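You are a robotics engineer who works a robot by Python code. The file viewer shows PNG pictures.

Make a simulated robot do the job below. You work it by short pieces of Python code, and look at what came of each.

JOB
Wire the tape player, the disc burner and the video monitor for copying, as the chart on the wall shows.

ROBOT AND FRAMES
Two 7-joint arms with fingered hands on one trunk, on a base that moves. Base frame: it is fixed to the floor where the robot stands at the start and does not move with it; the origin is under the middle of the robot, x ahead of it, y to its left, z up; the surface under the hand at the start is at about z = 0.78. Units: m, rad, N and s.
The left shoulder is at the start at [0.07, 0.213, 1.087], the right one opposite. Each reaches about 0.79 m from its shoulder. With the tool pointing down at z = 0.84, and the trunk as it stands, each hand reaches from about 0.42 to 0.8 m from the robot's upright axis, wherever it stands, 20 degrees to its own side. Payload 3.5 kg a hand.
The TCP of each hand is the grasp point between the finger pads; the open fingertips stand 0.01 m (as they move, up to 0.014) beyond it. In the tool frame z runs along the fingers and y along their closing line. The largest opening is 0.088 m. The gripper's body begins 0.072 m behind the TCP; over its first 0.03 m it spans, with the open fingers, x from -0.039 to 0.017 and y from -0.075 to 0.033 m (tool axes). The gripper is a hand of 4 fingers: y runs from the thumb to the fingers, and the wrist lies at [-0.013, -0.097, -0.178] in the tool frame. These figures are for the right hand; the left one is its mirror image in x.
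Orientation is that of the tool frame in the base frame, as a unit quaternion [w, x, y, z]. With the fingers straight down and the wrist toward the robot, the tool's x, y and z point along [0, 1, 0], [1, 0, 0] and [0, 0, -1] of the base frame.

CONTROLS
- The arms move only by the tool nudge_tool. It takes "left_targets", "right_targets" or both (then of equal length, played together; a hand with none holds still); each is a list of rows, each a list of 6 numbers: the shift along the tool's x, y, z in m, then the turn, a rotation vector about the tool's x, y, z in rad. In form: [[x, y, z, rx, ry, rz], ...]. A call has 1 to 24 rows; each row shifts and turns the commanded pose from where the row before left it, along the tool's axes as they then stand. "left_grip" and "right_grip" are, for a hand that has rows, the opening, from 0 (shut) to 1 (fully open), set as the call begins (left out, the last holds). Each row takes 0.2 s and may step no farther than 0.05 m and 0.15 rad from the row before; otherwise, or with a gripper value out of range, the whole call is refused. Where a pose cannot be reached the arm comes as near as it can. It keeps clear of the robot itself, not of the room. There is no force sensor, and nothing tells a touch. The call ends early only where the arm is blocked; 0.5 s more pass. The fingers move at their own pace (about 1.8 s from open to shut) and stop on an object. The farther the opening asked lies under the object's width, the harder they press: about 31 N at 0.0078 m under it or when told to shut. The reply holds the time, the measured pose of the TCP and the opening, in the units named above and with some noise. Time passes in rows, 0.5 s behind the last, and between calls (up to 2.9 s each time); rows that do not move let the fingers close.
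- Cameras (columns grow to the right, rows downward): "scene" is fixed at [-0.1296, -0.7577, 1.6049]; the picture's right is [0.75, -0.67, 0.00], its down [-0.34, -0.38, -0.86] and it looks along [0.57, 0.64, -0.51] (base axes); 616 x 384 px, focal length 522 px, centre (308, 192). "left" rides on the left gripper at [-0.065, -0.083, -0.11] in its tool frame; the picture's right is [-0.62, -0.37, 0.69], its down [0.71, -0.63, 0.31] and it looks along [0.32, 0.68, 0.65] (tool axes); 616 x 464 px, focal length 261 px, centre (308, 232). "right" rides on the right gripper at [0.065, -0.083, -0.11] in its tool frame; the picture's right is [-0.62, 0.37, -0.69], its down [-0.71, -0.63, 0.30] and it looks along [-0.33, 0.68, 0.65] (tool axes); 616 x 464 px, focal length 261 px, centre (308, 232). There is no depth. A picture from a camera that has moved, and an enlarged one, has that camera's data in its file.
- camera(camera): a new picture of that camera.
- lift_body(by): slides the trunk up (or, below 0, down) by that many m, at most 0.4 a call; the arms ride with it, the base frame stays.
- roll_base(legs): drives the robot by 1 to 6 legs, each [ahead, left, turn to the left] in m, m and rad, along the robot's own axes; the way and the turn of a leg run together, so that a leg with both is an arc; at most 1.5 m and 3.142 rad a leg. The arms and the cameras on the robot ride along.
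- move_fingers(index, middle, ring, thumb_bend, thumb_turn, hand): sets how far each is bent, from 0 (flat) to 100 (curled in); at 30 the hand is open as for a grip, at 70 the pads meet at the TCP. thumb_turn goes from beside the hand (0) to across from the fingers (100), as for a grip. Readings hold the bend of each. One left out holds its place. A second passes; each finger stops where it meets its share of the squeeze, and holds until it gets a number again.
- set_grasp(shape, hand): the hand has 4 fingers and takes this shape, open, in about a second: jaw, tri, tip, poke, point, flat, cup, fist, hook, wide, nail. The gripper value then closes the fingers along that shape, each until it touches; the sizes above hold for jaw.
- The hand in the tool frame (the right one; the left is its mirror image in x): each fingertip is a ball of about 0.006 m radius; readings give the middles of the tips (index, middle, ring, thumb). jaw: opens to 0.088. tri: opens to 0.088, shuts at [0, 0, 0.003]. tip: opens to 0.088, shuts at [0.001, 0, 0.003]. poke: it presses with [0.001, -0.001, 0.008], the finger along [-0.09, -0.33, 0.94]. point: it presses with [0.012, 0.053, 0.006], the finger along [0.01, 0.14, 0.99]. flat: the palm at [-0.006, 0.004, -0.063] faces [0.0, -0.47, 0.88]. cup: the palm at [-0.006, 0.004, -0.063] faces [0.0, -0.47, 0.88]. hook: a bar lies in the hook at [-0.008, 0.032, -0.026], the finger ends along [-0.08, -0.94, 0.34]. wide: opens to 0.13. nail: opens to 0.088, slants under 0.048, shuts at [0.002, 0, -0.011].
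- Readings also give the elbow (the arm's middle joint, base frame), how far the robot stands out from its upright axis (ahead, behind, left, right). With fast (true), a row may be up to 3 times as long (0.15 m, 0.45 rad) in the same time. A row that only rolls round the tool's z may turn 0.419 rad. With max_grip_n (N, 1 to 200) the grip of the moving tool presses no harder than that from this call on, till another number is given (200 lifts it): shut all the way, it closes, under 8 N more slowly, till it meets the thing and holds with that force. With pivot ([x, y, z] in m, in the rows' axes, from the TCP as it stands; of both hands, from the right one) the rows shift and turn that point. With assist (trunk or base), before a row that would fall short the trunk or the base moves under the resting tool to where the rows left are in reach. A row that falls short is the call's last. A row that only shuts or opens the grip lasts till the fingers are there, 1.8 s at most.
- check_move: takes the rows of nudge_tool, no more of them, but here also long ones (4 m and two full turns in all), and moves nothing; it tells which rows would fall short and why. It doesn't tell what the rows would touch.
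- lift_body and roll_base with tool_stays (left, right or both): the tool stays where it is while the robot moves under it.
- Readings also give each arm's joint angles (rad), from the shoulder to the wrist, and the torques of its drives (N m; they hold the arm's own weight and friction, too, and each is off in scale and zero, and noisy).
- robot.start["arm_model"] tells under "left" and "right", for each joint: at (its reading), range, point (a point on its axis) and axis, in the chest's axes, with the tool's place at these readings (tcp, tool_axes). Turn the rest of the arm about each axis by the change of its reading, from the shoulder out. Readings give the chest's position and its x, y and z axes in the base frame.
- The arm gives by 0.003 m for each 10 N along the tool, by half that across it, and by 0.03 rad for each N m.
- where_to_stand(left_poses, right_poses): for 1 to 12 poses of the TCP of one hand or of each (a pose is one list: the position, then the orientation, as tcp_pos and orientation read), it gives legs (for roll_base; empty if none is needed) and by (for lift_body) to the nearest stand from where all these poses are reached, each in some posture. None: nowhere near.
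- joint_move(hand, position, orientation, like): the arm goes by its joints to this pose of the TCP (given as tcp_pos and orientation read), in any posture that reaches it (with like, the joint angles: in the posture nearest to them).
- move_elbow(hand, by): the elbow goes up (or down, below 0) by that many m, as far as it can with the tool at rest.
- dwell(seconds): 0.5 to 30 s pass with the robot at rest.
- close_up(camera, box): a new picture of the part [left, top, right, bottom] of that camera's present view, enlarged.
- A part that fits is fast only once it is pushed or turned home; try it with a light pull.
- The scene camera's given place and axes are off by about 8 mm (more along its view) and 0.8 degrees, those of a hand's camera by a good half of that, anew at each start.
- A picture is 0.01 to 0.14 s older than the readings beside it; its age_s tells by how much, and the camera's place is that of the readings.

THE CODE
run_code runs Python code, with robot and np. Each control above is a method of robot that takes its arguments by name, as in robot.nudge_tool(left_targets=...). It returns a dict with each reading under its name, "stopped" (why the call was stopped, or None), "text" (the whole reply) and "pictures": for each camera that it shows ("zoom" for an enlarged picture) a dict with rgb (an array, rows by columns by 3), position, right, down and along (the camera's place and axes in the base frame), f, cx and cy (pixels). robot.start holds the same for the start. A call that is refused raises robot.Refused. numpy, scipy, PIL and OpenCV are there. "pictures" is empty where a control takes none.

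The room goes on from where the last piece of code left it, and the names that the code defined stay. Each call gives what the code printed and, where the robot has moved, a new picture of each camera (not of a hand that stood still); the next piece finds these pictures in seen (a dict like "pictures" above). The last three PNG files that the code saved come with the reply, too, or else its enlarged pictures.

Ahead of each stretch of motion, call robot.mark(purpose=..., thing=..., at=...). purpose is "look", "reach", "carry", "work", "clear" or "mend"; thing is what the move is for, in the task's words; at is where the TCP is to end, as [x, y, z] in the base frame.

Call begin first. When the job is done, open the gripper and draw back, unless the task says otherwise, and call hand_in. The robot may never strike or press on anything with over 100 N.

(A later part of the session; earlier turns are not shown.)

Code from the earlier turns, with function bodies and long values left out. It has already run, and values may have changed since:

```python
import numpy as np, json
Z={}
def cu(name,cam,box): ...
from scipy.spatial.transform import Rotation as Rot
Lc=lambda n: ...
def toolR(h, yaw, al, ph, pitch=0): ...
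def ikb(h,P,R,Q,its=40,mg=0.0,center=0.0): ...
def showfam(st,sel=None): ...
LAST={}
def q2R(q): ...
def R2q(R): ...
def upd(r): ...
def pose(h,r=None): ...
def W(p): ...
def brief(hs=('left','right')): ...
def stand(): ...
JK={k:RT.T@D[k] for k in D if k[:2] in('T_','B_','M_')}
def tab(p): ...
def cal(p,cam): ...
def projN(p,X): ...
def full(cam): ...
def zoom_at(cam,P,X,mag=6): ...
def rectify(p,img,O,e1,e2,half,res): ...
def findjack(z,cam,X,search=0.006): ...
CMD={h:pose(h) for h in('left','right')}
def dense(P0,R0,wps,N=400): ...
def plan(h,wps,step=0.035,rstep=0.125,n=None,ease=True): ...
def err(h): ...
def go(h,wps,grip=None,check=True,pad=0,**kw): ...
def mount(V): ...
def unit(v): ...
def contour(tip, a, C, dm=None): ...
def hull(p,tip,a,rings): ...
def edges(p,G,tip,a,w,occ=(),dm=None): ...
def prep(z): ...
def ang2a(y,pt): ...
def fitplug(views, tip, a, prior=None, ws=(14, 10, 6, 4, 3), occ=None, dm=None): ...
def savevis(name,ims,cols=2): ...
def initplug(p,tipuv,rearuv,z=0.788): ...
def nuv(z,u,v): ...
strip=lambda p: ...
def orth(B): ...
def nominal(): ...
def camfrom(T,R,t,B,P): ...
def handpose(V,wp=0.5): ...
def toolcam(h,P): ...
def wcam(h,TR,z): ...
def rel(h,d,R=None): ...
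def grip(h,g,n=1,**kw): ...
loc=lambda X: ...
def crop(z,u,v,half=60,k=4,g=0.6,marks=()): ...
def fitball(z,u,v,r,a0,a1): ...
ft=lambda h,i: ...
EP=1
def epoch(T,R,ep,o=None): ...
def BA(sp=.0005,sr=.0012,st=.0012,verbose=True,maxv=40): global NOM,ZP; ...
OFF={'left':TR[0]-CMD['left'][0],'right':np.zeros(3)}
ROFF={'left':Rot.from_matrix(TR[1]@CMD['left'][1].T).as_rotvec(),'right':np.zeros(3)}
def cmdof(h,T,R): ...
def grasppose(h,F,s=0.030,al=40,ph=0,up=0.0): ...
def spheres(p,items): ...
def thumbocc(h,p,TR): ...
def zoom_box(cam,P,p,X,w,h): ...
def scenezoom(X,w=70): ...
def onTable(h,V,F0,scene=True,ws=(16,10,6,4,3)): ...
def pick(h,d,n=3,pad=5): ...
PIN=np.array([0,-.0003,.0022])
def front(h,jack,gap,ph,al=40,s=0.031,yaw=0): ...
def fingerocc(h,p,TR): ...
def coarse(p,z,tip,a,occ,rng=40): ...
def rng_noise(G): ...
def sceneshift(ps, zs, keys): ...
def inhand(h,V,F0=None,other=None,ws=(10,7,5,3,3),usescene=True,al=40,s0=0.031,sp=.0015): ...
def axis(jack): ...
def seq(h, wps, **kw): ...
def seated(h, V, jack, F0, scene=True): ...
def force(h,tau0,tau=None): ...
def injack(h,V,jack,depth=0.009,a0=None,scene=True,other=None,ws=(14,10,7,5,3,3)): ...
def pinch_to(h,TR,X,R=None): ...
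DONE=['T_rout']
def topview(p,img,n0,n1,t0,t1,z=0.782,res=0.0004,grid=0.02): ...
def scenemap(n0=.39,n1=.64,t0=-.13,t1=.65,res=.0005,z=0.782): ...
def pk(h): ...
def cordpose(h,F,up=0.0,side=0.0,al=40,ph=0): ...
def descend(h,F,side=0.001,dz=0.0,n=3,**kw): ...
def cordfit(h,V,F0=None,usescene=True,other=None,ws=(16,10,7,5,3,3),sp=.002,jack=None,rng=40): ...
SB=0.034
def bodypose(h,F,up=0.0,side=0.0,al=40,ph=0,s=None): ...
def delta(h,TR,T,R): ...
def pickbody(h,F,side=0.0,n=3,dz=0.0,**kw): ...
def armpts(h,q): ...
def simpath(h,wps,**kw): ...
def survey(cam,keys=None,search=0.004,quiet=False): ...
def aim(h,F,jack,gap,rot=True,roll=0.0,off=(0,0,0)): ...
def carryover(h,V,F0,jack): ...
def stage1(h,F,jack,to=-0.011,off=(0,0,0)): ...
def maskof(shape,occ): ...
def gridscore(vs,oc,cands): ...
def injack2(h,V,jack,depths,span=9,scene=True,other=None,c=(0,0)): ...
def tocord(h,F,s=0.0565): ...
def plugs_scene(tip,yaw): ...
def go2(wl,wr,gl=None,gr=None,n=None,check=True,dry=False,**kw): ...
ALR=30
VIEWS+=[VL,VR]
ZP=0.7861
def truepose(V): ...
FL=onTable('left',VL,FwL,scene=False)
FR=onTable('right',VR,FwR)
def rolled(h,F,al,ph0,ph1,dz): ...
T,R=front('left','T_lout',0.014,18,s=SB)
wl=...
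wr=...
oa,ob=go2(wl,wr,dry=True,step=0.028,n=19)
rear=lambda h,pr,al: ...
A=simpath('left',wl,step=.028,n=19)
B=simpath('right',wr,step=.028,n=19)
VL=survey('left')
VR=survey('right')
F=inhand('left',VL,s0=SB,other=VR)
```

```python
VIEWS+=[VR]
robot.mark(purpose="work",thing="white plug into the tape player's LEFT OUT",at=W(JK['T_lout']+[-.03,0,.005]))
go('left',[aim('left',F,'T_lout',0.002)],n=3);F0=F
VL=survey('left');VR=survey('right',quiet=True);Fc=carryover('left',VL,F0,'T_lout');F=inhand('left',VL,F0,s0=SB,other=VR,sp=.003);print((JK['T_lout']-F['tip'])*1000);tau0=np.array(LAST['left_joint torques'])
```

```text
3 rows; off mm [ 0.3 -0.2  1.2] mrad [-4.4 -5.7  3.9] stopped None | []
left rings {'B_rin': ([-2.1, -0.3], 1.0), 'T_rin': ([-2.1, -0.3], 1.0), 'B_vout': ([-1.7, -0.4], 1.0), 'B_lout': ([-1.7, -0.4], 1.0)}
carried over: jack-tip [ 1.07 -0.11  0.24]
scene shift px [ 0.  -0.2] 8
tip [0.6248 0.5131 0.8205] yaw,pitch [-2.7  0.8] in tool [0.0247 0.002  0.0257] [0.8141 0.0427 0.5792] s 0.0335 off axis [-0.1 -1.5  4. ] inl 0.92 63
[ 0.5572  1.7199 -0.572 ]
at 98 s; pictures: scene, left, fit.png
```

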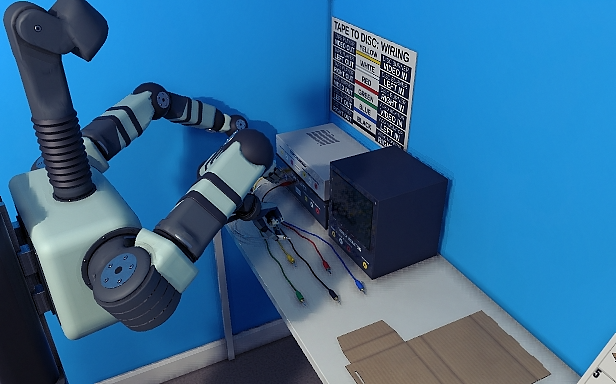

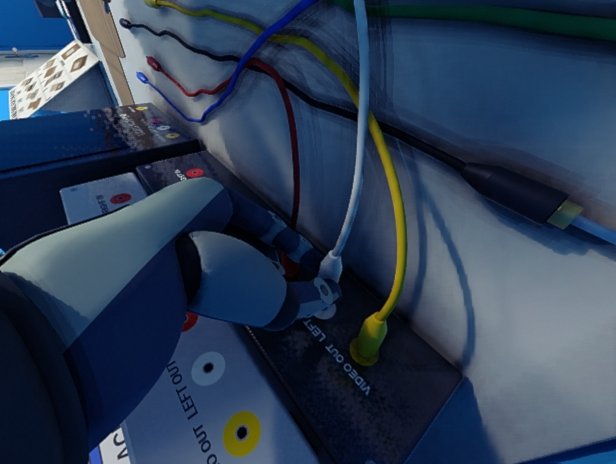

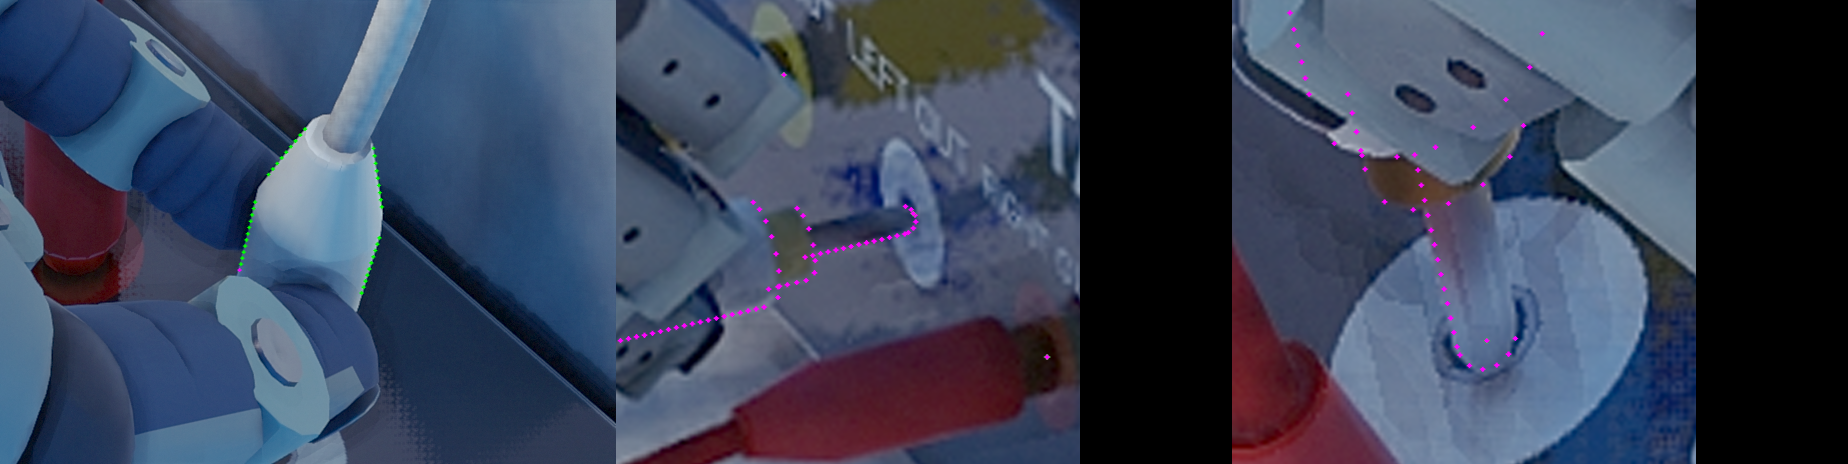

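```python
seq('left',[aim('left',F,'T_lout',g,rot=False) for g in(0.0008,0.0005,-0.001,-0.0025)]);print('force',force('left',tau0)[0])
VL=survey('left');VR=survey('right',quiet=True);F2=inhand('left',VL,F,s0=SB,other=VR,sp=.003);print((JK['T_lout']-F2['tip'])*1000)
```

```text
4 rows; off mm [-0.7 -0.7  0.9] mrad [-4.4 -5.7  3.9] stopped None tau [15.8, -2.73, 1.52, -4.45, -0.45, 0.31, 0.06] tips [-0.001   0.0102  0.0033] [ 0.0007 -0.0087  0.0024]
force [ 1.6518  0.3138 -0.9837]
left rings {'B_rin': ([-1.9, -0.7], 1.0), 'T_rin': ([-1.7, -1.0], 1.0), 'B_vout': ([-0.7, -0.4], 1.0), 'B_lout': ([-0.8, -0.4], 1.0)}
scene shift px [ 0.1 -0.3] 7
tip [0.6273 0.5152 0.8199] yaw,pitch [-2.3 -0.8] in tool [0.0238 0.002  0.0262] [0.7975 0.0457 0.6016] s 0.0332 off axis [-0.  -1.5  3.9] inl 0.92 63
[-1.9209 -0.3497  0.0051]
at 99 s; pictures: scene, left, fit.png
```

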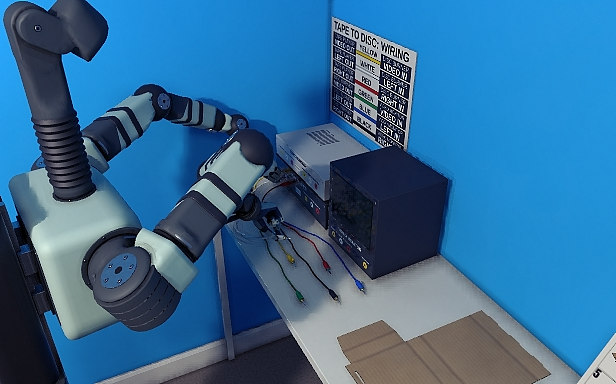

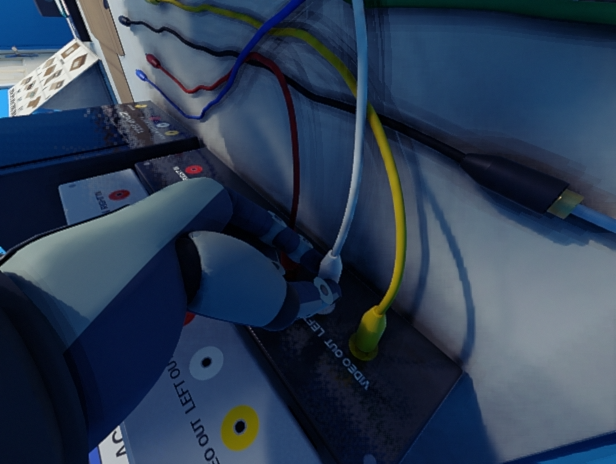

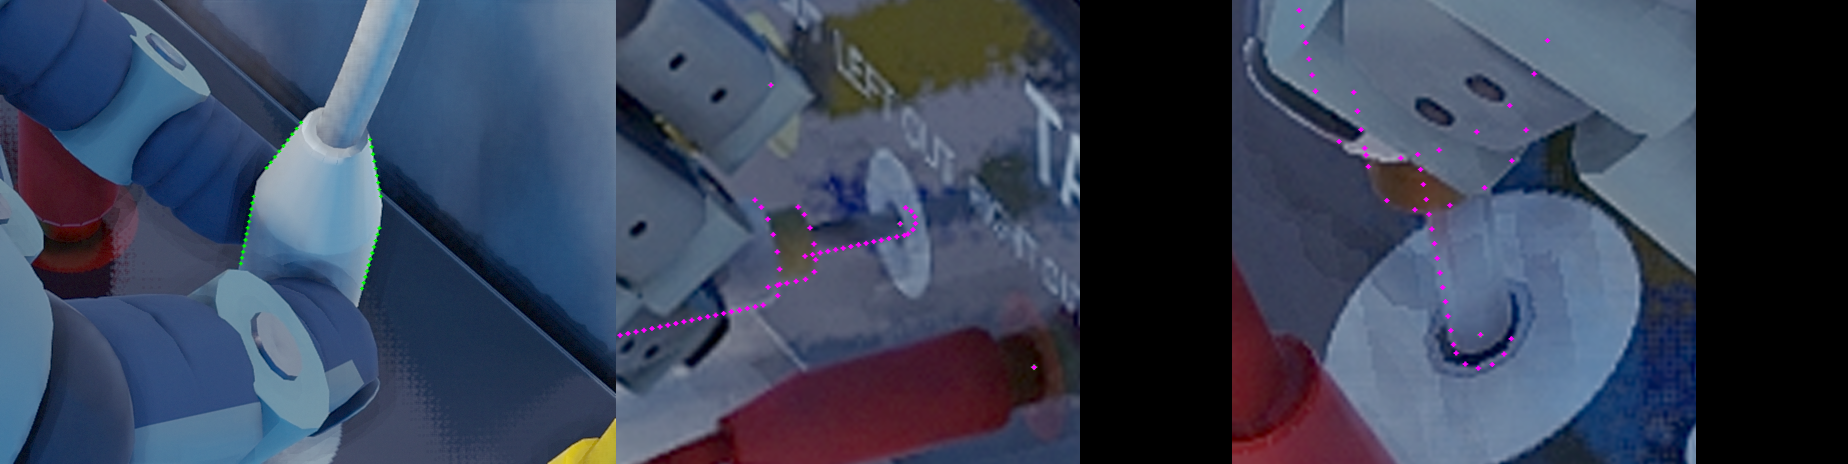

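```python
ax=axis('T_lout')
seq('left',[rel('left',np.array([0,0,-.0012])*k+ax*d) for k,d in((.3,.0012),(.6,.0024),(1,.0036),(1,.0048))]);print('force',force('left',tau0)[0])
VL=survey('left');F2=injack2('left',VL,'T_lout',[1,2,3,4,5,6],span=7.5,other=VR,c=(0,2))
```

```text
4 rows; off mm [0.6 0.6 2.2] mrad [-1.6 -5.8  2.4] stopped None tau [15.64, -2.45, 1.28, -4.33, -0.39, 0.23, 0.07] tips [-0.0018  0.008   0.0022] [-0.0001 -0.0066  0.0009]
force [ 1.0807  0.4798 -0.9632]
left rings {'B_rin': ([-3.1, -1.1], 1.0), 'T_rin': ([-2.9, -1.6], 0.99), 'B_vout': ([-1.3, -0.9], 1.0), 'B_lout': ([-1.5, -0.9], 1.0)}
scene shift px [ 0.1 -0.3] 6
depth mm 2.5 yaw,pitch [-4.6 10.4] hand [0.598  0.5151 0.8256] pinch s 28.4 pinch off axis [-1.9 -2.4  9. ] true-cmd [0.6 0.2 1.6] inl 0.96 54
at 100 s; pictures: scene, left, fit.png
```

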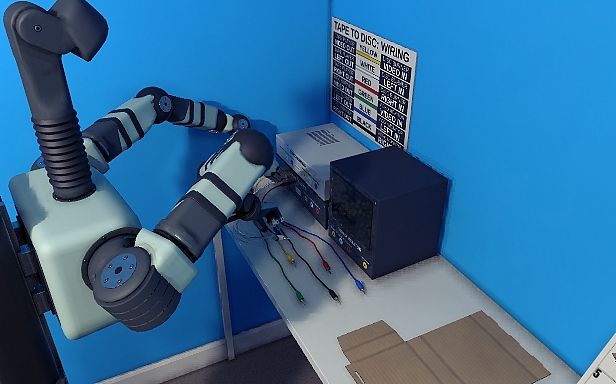

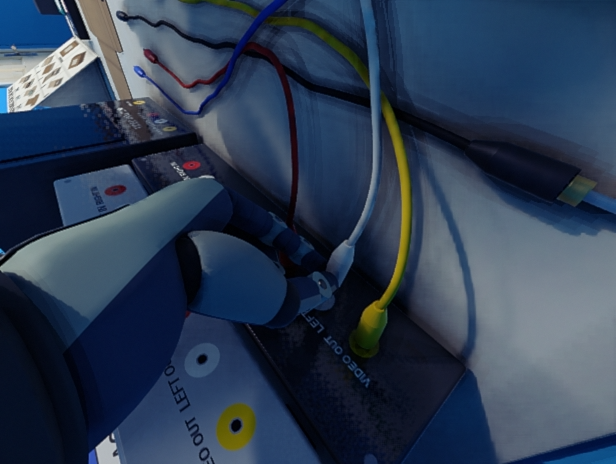

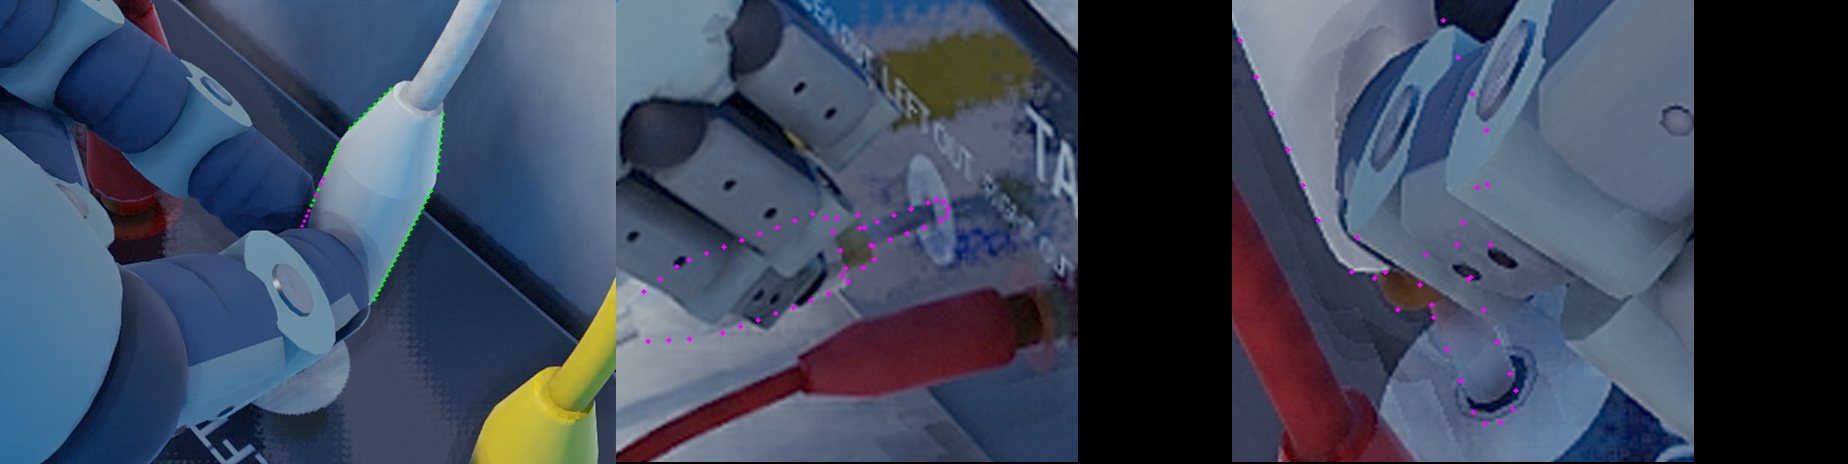

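```python
robot.mark(purpose="work",thing="white plug home in the tape player's LEFT OUT",at=W(JK['T_lout']+[-.042,0,.003]))
ah=ang2a(np.radians(-3),np.radians(9));Fh=dict(tip=JK['T_lout']+.0026*ah,a=ah,TR=F2['TR']);w=tocord('left',Fh);d=w[0]-CMD['left'][0];print(d)
seq('left',[rel('left',d*k) for k in([.03,0,0],[.15,.2,0],[.45,.6,.2],[.8,1,.6],[1,1,.9],[1,1,.9])],left_grip=0.18)
VL=survey('left');F2=injack2('left',VL,'T_lout',[1,2,3],span=7.5,other=VR,c=(-2,8));w=tocord('left',F2);print((w[0]-CMD['left'][0])*1000)
```

```text
[-0.0272 -0.0002 -0.0117]
6 rows; off mm [-0.7 -0.4  2.3] mrad [-1.6 -5.8  2.4] stopped None tau [14.84, -2.8, 1.25, -4.03, -0.47, 0.11, 0.04] tips [-0.0003  0.0141  0.0028] [ 0.0003 -0.0142  0.0011]
left rings {'B_lout': ([-1.1, -0.8], 1.0)}
scene shift px [ 0.1 -0.3] 6
depth mm 2.1 yaw,pitch [-2.7  9.4] hand [0.5699 0.5146 0.8159] pinch s 56.5 pinch off axis [-0.7 -2.   3.5] true-cmd [-0.2 -0.   2.5] inl 0.94 50
[ 0.3541 -0.176  -2.596 ]
at 102 s; pictures: scene, left, fit.png
```

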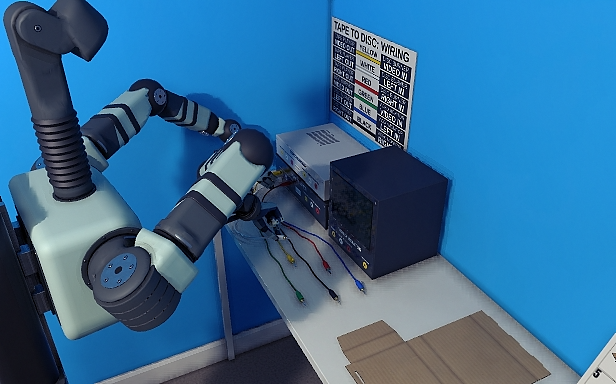

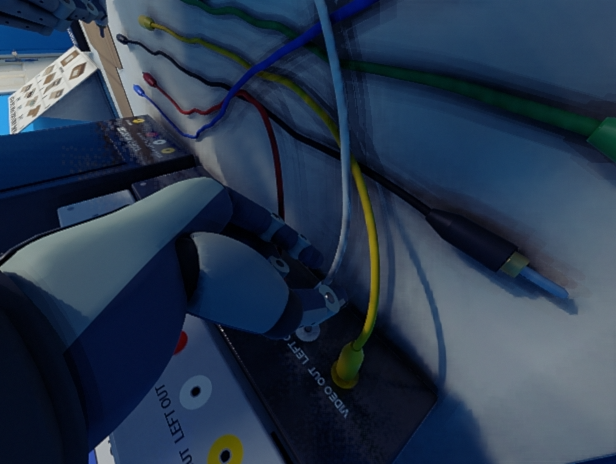

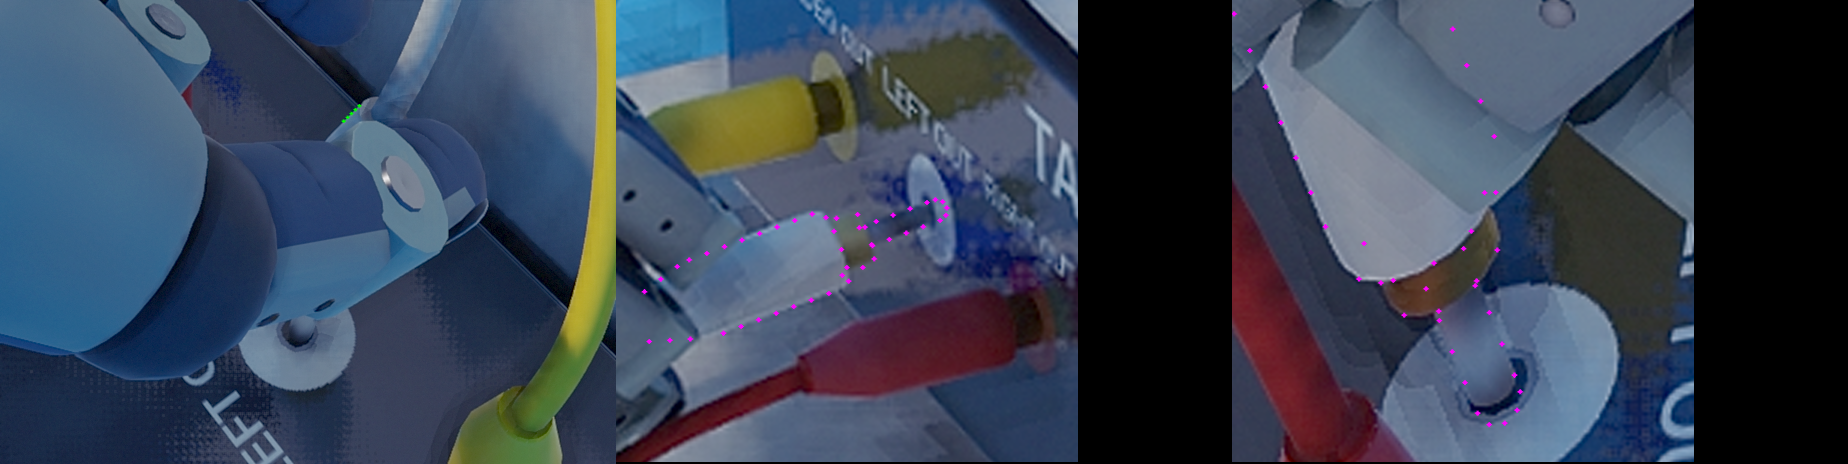

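```python
def cordstart(h,F,jack,dz=0.0,adv=0.009):
    w=tocord(h,F);w=(w[0]+[0,0,dz],w[1]);seq(h,[w]*5,**{h+'_grip':0.0},max_grip_n=10)
    ax=axis(jack);X=F['tip']-0.0565*F['a'];e=JK[jack]-X;lat=e-(e@ax)*ax;print('lat',lat)
    seq(h,[rel(h,lat*k+ax*d*adv) for k,d in((.5,.11),(1,.33),(1,.67),(1,1))]);print('force',force(h,tau0)[0])
cordstart('left',F2,'T_lout',dz=-.0003)
VL=survey('left');F2=injack2('left',VL,'T_lout',[3,5,6,7,8,9,10],span=6,other=VR)
```

```text
5 rows; off mm [-0.4 -0.6  1.8] mrad [-2.7 -3.7  4.8] stopped None tau [15.89, -2.77, 1.73, -4.41, -0.66, 0.51, -0.06] tips [-0.0013  0.0062  0.0041] [-0.0007 -0.0062  0.0034]
lat [ 0.     -0.0025  0.009 ]
4 rows; off mm [-2.9  0.3  0.3] mrad [-3.   0.   5.2] stopped None tau [16.61, -4.27, 2.9, -6.45, -0.93, 1.47, -0.19] tips [-0.0011  0.0045  0.0045] [ 0.0001 -0.0074  0.0041]
force [ 9.2623  0.3857 -2.0372]
left rings {'T_lout': ([-0.5, -0.6], 0.92), 'B_lout': ([-0.6, -0.5], 1.0)}
scene shift px [ 0.2 -0.2] 6
depth mm 8.9 yaw,pitch [0.6 3.5] hand [0.5765 0.5124 0.8204] pinch s 55.6 pinch off axis [-0.1  1.   0.7] true-cmd [-3.   0.5  0.9] inl 1.0 36
at 105 s; pictures: scene, left, fit.png
```

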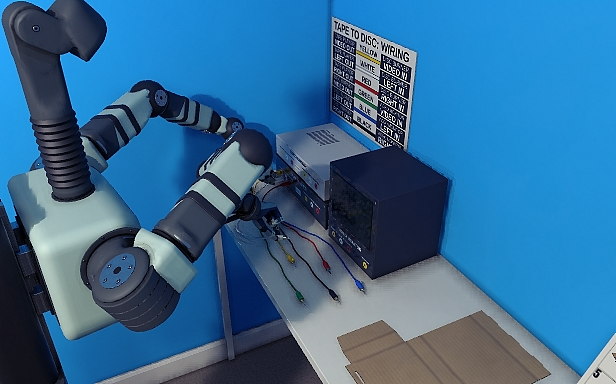

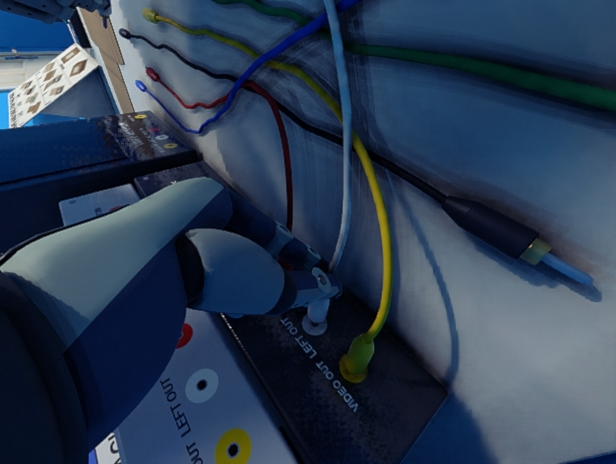

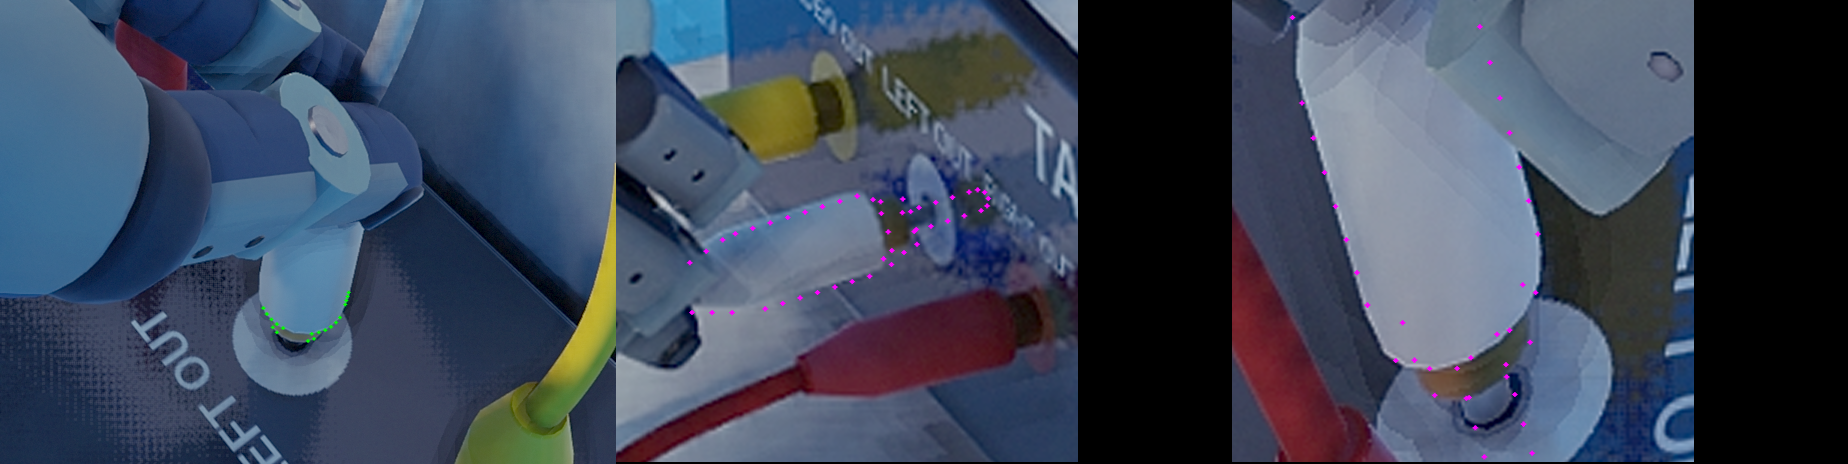

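```python
def home(h,F,jack,other=None,target=16.0,scene=True):
    ax=axis(jack);X=F['tip']-0.055*F['a'];e=JK[jack]-X;lat=0.85*(e-(e@ax)*ax);f0=force(h,tau0)[0]@ax
    adv=(0.0135-F['depth'])+max(target-f0,0)*0.0007+0.0005;print('lat',lat,'adv',round(adv,4))
    seq(h,[rel(h,lat*k+ax*d*adv) for k,d in((.7,.12),(1,.36),(1,.6),(1,.82),(1,1))]);f=force(h,tau0)[0];print('force',f)
    V=survey(h,quiet=True);G=injack2(h,V,jack,[9,10,11,12,13,14],span=4.5,other=other,scene=scene);G['f']=f@ax;return G
def pull(h,F,jack,other=None,scene=True):
    ax=axis(jack);d=F['f']*0.00072+0.0038
    seq(h,[rel(h,-ax*d*k) for k in(.35,.7,1)]);print('force',force(h,tau0)[0])
    V=survey(h,quiet=True);return injack2(h,V,jack,[9,11,12,13,14],span=4.5,other=other,scene=scene)
F2=home('left',F2,'T_lout',other=VR)
if F2['depth']>0.0129:F2=pull('left',F2,'T_lout',other=VR)
```

```text
lat [-0.      0.0006  0.0028] adv 0.0098
5 rows; off mm [-5.7 -0.3 -0.7] mrad [0.1 4.6 7.3] stopped None tau [18.08, -4.78, 3.83, -7.94, -1.13, 2.39, -0.39] tips [-0.002   0.0062  0.0034] [-0.0008 -0.0074  0.0049]
force [14.181   1.2489 -1.5728]
scene shift px [ 0.1 -0.2] 6
depth mm 13.9 yaw,pitch [-8.4  6.9] hand [0.5838 0.5137 0.8219] pinch s 54.2 pinch off axis [-0.9 -3.9  3.1] true-cmd [-5.6  1.1 -0.3] inl 0.48 31
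3 rows; off mm [3.3 0.4 2.7] mrad [-3.2 -9.7  1.3] stopped None tau [15.04, -1.7, 1.07, -3.83, -0.44, -0.3, 0.1] tips [-0.0023  0.0058  0.0046] [-0.0003 -0.006   0.0032]
force [-2.2521 -0.1215  0.4021]
scene shift px [ 0.1 -0.3] 6
depth mm 12.7 yaw,pitch [ 0.8 -0.8] hand [0.5787 0.5134 0.8237] pinch s 58.0 pinch off axis [-0.   0.1 -0.9] true-cmd [3.4 0.8 1.4] inl 0.8 35
at 107 s; pictures: scene, left, fit.png
```

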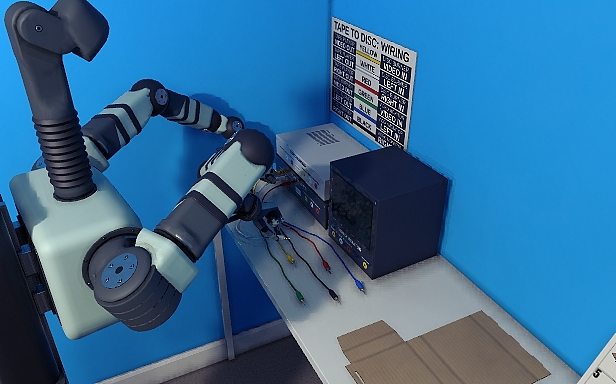

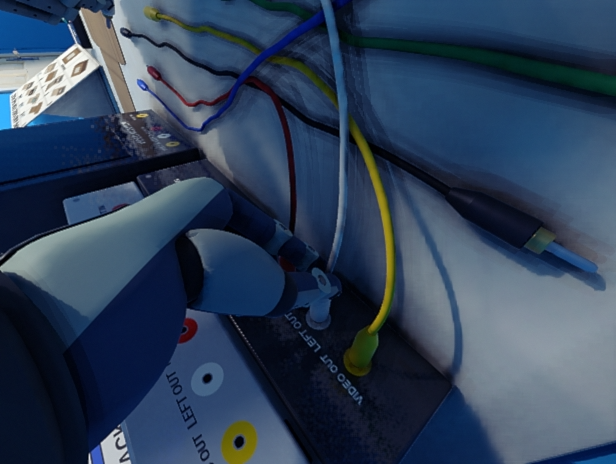

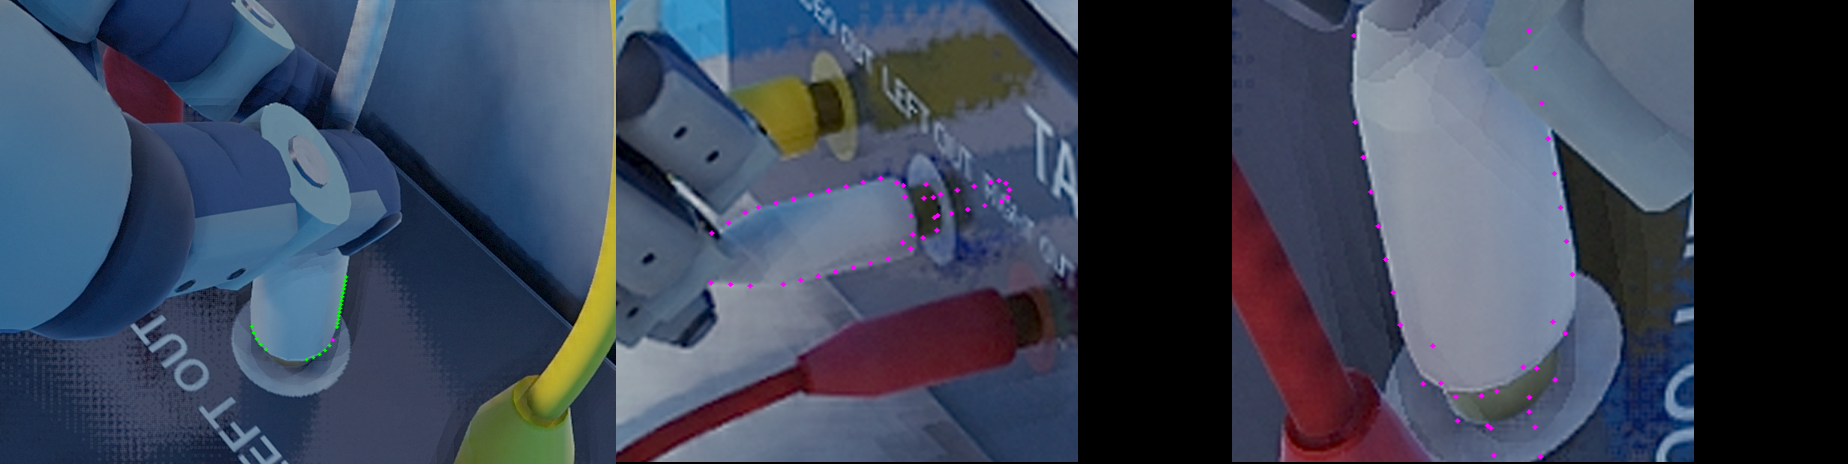

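```python
def depth_in(cam,jacks,V=None,occf=None,show=True):
    ims=[];out={}
    for jack in jacks:
        J=JK[jack];ax=axis(jack)
        if cam=='scene':z=scenezoom(J-0.012*ax,70);p=sceneshift(cal(z,'scene'),z,[k for k in JK if k not in DONE and k not in jacks])
        else:
            TR=truepose(V);P=full(cam);p0=wcam(cam,TR,P);w=max(103,0.085*p0['f']/((J-p0['position'])@p0['along']));z=zoom_box(cam,P,p0,J-0.015*ax,w,w*.753);p=wcam(cam,TR,z)
        oc=[spheres(p,[(J+.0005*ax,.0045),(J+.014*ax,.0022)])]+(occf(p) if occf else [])
        y0=np.degrees(np.arctan2(ax[1],ax[0]));c=[(J+d/1000*a,a) for d in(3,6,8,9,10,11,12,13,14) for y in(-3,0,3) for pt in(-3,-1,1,3) for a in[ang2a(np.radians(y0+y),np.radians(pt))]]
        t,a=c[int(gridscore([(p,z)],[oc],c).argmax())]
        F=fitplug([(p,z)],t,a,ws=(5,3,3),occ=[oc],prior=lambda t,a:np.r_[((J-t)-((J-t)@a)*a)/.0002,(a-ax)/.03]);out[jack]=round((F['tip']-J)@ax*1000,1)
        u,v=projN(p,J-0.01*ax);k=1 if cam!='scene' else 4;ims.append(crop(z,u,v,58,4,marks=[(*q,.1) for q in projN(p,contour(F['tip'],F['a'],p['position'])[0])[::3]]) if cam=='scene' else F['vis'][0])
    print(cam,'depths',out)
    if show:savevis('depth',ims,3)
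    return out
depth_in('scene',['T_vout','T_lout','T_rout'],occf=lambda p:fingerocc('left',p,F2['TR']))
VIEWS[-1]['ep']=EP
```

```text
scene shift px [ 0.5 -0. ] 3
scene shift px [ 0.8 -0.2] 3
scene shift px [ 0.7 -0.1] 4
scene depths {'T_vout': np.float64(12.7), 'T_lout': np.float64(13.2), 'T_rout': np.float64(13.8)}
at 107 s; pictures: depth.png
```

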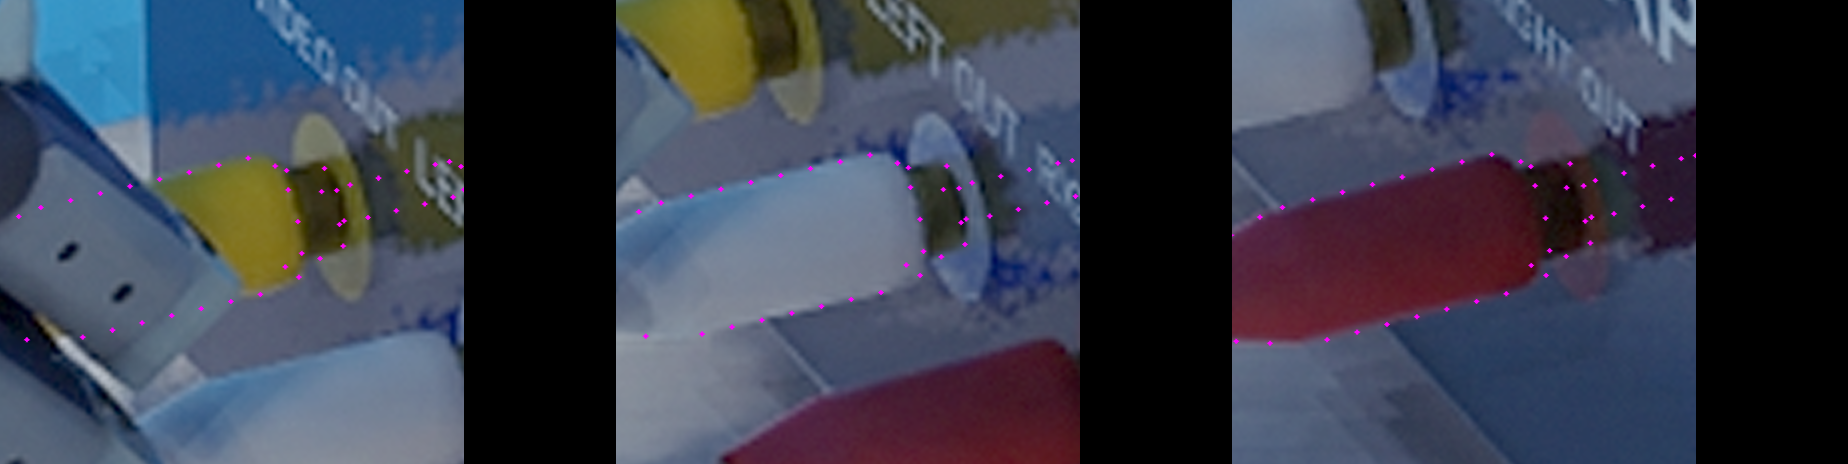

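```python
DONE.append('T_lout')
P2={'left':[('ggreen',[.478,.589,.789],toolR('left',90,40,0)),('gblue',[.442,.52,.789],toolR('left',107,40,0)),('gblack',[.521,.563,.789],toolR('left',90,40,0)),
 ('Bv',[.595,.54,.896],toolR('left',0,40,32)),('Bl',[.595,.505,.896],toolR('left',0,40,22)),('Br',[.595,.469,.896],toolR('left',0,40,15))],
 'right':[('gred',[.559,.126,.789],toolR('right',-96,30,0)),('gyel',[.488,.187,.789],toolR('right',-90,30,0)),('ggreen',[.449,.14,.789],toolR('right',-90,30,0)),('gblue',[.585,.12,.789],toolR('right',-90,30,0)),('gblack',[.52,.10,.789],toolR('right',-90,30,0)),
 ('Bvi',[.595,.386,.896],toolR('right',0,30,5)),('Bli',[.595,.35,.896],toolR('right',0,30,5)),('Mv',[.595,.203,.811],toolR('right',0,30,5)),('Mr',[.595,.131,.811],toolR('right',0,30,5))]}
stands=np.array([(n,t,1.087,hd) for n in(-0.08,-0.04,0,0.04,0.08) for t in(0.16,0.2,0.24,0.28,0.32) for hd in(-10,-5,0,5,10,15)])
Rb=Rot.from_rotvec(np.c_[np.zeros((len(stands),2)),np.radians(stands[:,3])]).as_matrix();OK={};J5={}
for h in P2:
    for nm,P,R in P2[h]:
        Pb=(Rb.transpose(0,2,1)@(np.array(P)-stands[:,:3])[...,None])[...,0];Rr=Rb.transpose(0,2,1)@R
        seed={'leftg':[2,0,-.2,1.7,.3,.4,-.2],'left':[2,.4,-.1,1.3,-.6,-.3,-2.1],'rightg':[2,-.25,.5,1.7,1.1,.3,.1],'right':[2,-.2,.8,1.4,.4,.2,-1.5]}[h+('g' if nm[0]=='g' else '')]
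        Q,e,pts=ikb(h,Pb,Rr,np.tile(seed,(len(stands),1)),mg=0.10);OK[h[0]+nm]=(e<0.002)&(Q[:,3]>0.7)&(Q[:,0]>1.4);J5[h[0]+nm]=Q
keys=list(OK);M=np.array([OK[k] for k in keys]).T
for i in np.argsort(-M.sum(1),kind='stable')[:22]:print(stands[i],[k for k in keys if not OK[k][i]],np.round(J5['rgyel'][i],2),np.round(J5['rBvi'][i][3],2))
Fr0=inhand('right',VR,al=30,s0=SB,usescene=False,sp=.003)
```

```text
[-0.08   0.24   1.087 10.   ] [] [ 1.94 -0.21  0.52  1.48  1.09  0.08  0.05] 0.85
[-0.08   0.24   1.087 15.   ] [] [ 1.97 -0.12  0.49  1.59  1.09  0.11  0.12] 1.03
[-0.08   0.28   1.087  5.   ] [] [ 1.95 -0.21  0.52  1.49  1.04  0.12 -0.01] 0.83
[-0.08   0.28   1.087 10.   ] [] [ 1.98 -0.12  0.49  1.6   1.04  0.16  0.06] 1.02
[-0.08   0.28   1.087 15.   ] [] [ 2.   -0.03  0.45  1.7   1.05  0.19  0.13] 1.17
[-0.08   0.32   1.087  0.   ] [] [ 1.95 -0.21  0.51  1.48  0.98  0.16 -0.08] 0.79
[-0.08   0.32   1.087  5.   ] [] [ 1.98 -0.12  0.48  1.59  0.99  0.19 -0.01] 0.98
[-0.04   0.16   1.087 15.   ] [] [ 1.91 -0.3   0.63  1.45  1.25  0.01  0.18] 0.93
[-0.04   0.2    1.087  5.   ] [] [ 1.82 -0.3   0.81  1.34  1.35  0.18 -0.02] 0.77
[-0.04   0.2    1.087 10.   ] [] [ 1.94 -0.3   0.63  1.5   1.2   0.06  0.15] 0.97
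[-0.04   0.2    1.087 15.   ] [] [ 1.97 -0.22  0.59  1.62  1.19  0.06  0.24] 1.13
[-0.04   0.24   1.087  0.   ] [] [ 1.85 -0.3   0.78  1.39  1.28  0.2  -0.05] 0.8
[-0.04   0.24   1.087  5.   ] [] [ 1.96 -0.3   0.62  1.54  1.15  0.1   0.12] 0.99
[-0.04   0.24   1.087 10.   ] [] [ 1.98 -0.22  0.58  1.65  1.15  0.12  0.2 ] 1.15
[-0.04   0.24   1.087 15.   ] [] [ 2.   -0.13  0.55  1.75  1.16  0.14  0.27] 1.29
[-0.04   0.28   1.087 -5.   ] [] [ 1.88 -0.3   0.75  1.43  1.2   0.22 -0.1 ] 0.8
[-0.04   0.28   1.087  0.   ] [] [ 1.98 -0.3   0.6   1.57  1.09  0.15  0.06] 0.99
[-0.04   0.28   1.087  5.   ] [] [ 2.   -0.22  0.57  1.67  1.1   0.17  0.14] 1.15
[-0.04   0.28   1.087 10.   ] [] [ 2.01 -0.13  0.54  1.77  1.11  0.2   0.21] 1.28
[-0.04   0.28   1.087 15.   ] [] [ 2.03 -0.04  0.5   1.86  1.12  0.23  0.27] 1.4
[ -0.04    0.32    1.087 -10.   ] [] [ 1.9  -0.3   0.72  1.44  1.12  0.24 -0.16] 0.75
[-0.04   0.32   1.087 -5.   ] [] [ 1.98 -0.29  0.59  1.57  1.03  0.19 -0.01] 0.97
tip [0.4984 0.2013 0.8357] yaw,pitch [-39.2   5.4] in tool [-0.0304  0.0007  0.0208] [-0.9093  0.0146  0.416 ] s 0.0352 off axis [-0.4  0.2  3.9] inl 0.97 34
at 107 s; pictures: fit.png
```

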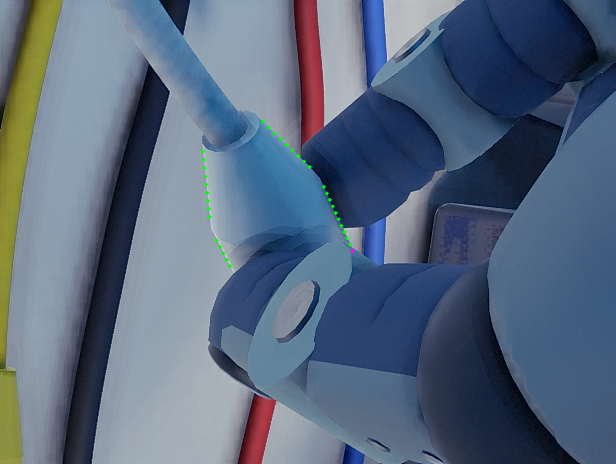

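```python
Fg=dict(tip=np.array([.4775,.6225,ZP]),a=unit([0,1,0]))
T,R=bodypose('left',Fg,up=0.016,ph=-1)
robot.mark(purpose="clear",thing="white plug",at=W(CMD['left'][0]+[-.003,0,.02]))
seq('left',[rel('left',[.002,0,0])]*2,left_grip=0.13,max_grip_n=7)
robot.mark(purpose="reach",thing="green cable's left plug",at=W(bodypose('left',Fg)[0]))
wps=[rel('left',[-.003,-.002,.018]),cmdof('left',[0.535,0.55,0.852],toolR('left',42,40,14)),cmdof('left',T+[0.006,-.003,.018],toolR('left',84,40,1)),cmdof('left',T,R)]
simpath('left',wps,step=.025)
go('left',wps,step=0.025,grip=0.22);brief(['left'])
VL=survey('left');F=onTable('left',VL,Fg,scene=False)
```

```text
2 rows; off mm [1.  0.6 2.3] mrad [-3.9 -8.2  3.4] stopped None tau [14.5, -2.84, 1.46, -4.57, -0.46, 0.01, 0.08] tips [0.     0.0118 0.0036] [-0.0001 -0.0135  0.0018]
max t {'elb': np.float64(0.484), 'j5': np.float64(0.563), 'wr': np.float64(0.557), 'j7': np.float64(0.536), 'cam': np.float64(0.575), 'tcp': np.float64(0.587)} min cam z 0.844 err 0.0 q end [ 2.13  0.56  0.16  1.73  0.42  0.61 -0.97]
every row is in reach
15 rows; off mm [-0.4 -2.8  1.5] mrad [ 0.2 -7.9  1.5] stopped None | []
t 111.9 stopped None base [-0.0045  0.0723] 9.33 out [0.595, 0.265, 0.444, 0.276] chest z 1.0868
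left [0.4771 0.5841 0.8044] gap 0.0213 q [2.136, 0.578, 0.176, 1.758, 0.44, 0.63, -0.974] elb [0.2267 0.4837 1.195 ] 
   tips [[0.0, 0.0147, 0.0035], [0.0073, -0.0026, -0.0394], [0.021, -0.0057, -0.0452], [0.0002, -0.0158, 0.0016]] [62.0, 93.0, 95.0, 61.0, 100.0]
left rings {'B_vout': ([0.3, 0.4], 1.0), 'B_lout': ([0.3, 0.4], 1.0)}
plug [0.4781 0.6233 0.7857] yaw 87.0 inl 0.91 pinch->plug mm [ -0.9   6.2 -15.9] true-cmd [ 0.2 -2.3  0.6]
at 112 s; pictures: scene, left, fit.png
```

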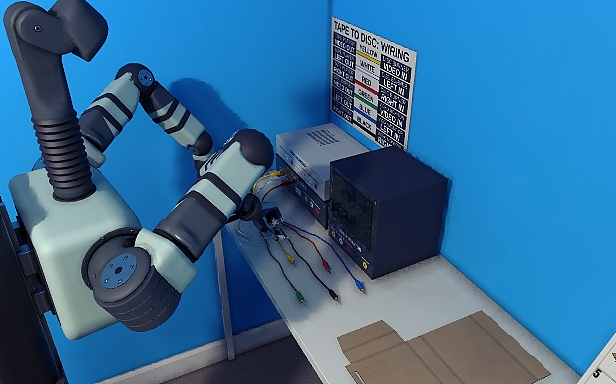

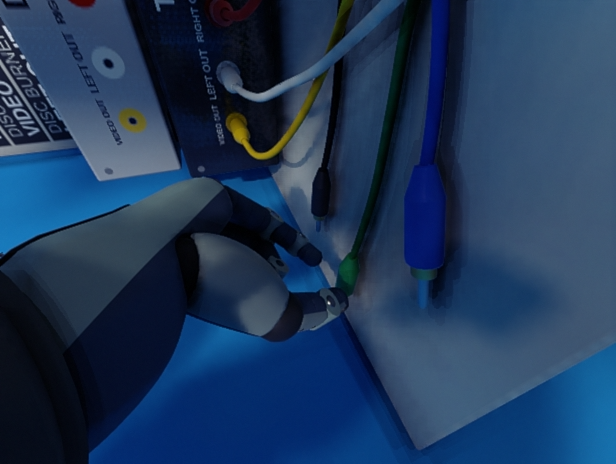

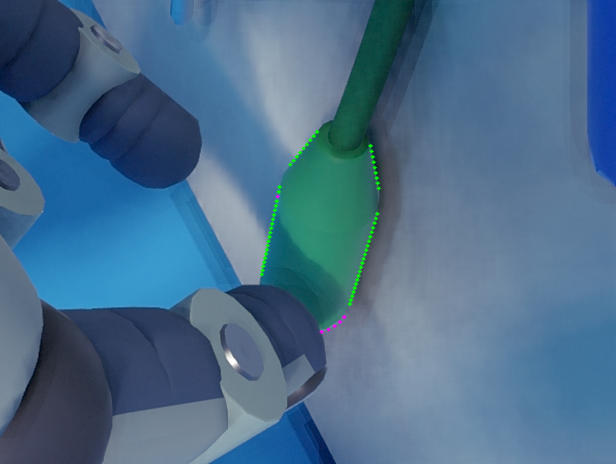

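```python
import inspect
T,R=bodypose('left',F,ph=-1)
robot.mark(purpose='reach',thing="green cable's left plug",at=[float(x) for x in W(T)])
pickbody('left',F,ph=-1,dz=-0.001)
brief(('left',))
```

```text
descend [ -1.1   3.2 -16.3]
3 rows; off mm [ 0.3 -0.4  3. ] mrad [ 4.3 -9.   2.3] stopped None | []
[0.4766 0.5897 0.7896] [0.     0.0147 0.0035] [ 0.0014 -0.0161  0.0015]
gap 0.0057 [0.0001 0.0111 0.0045] [ 0.0014 -0.0092  0.0016] [0.4788 0.589  0.7906]
t 114.4 stopped None base [-0.0045  0.0723] 9.33 out [0.593, 0.265, 0.45, 0.277] chest z 1.0874
left [0.4788 0.589  0.7906] gap 0.0057 q [2.1, 0.609, 0.147, 1.733, 0.314, 0.646, -1.084] elb [0.226  0.4937 1.1874] 
   tips [[0.0001, 0.0111, 0.0045], [0.0069, -0.003, -0.0438], [0.0205, -0.006, -0.0501], [0.0014, -0.0092, 0.0016]] [64.0, 97.0, 98.0, 68.0, 100.0]
at 114 s; pictures: scene, left, g.png
```

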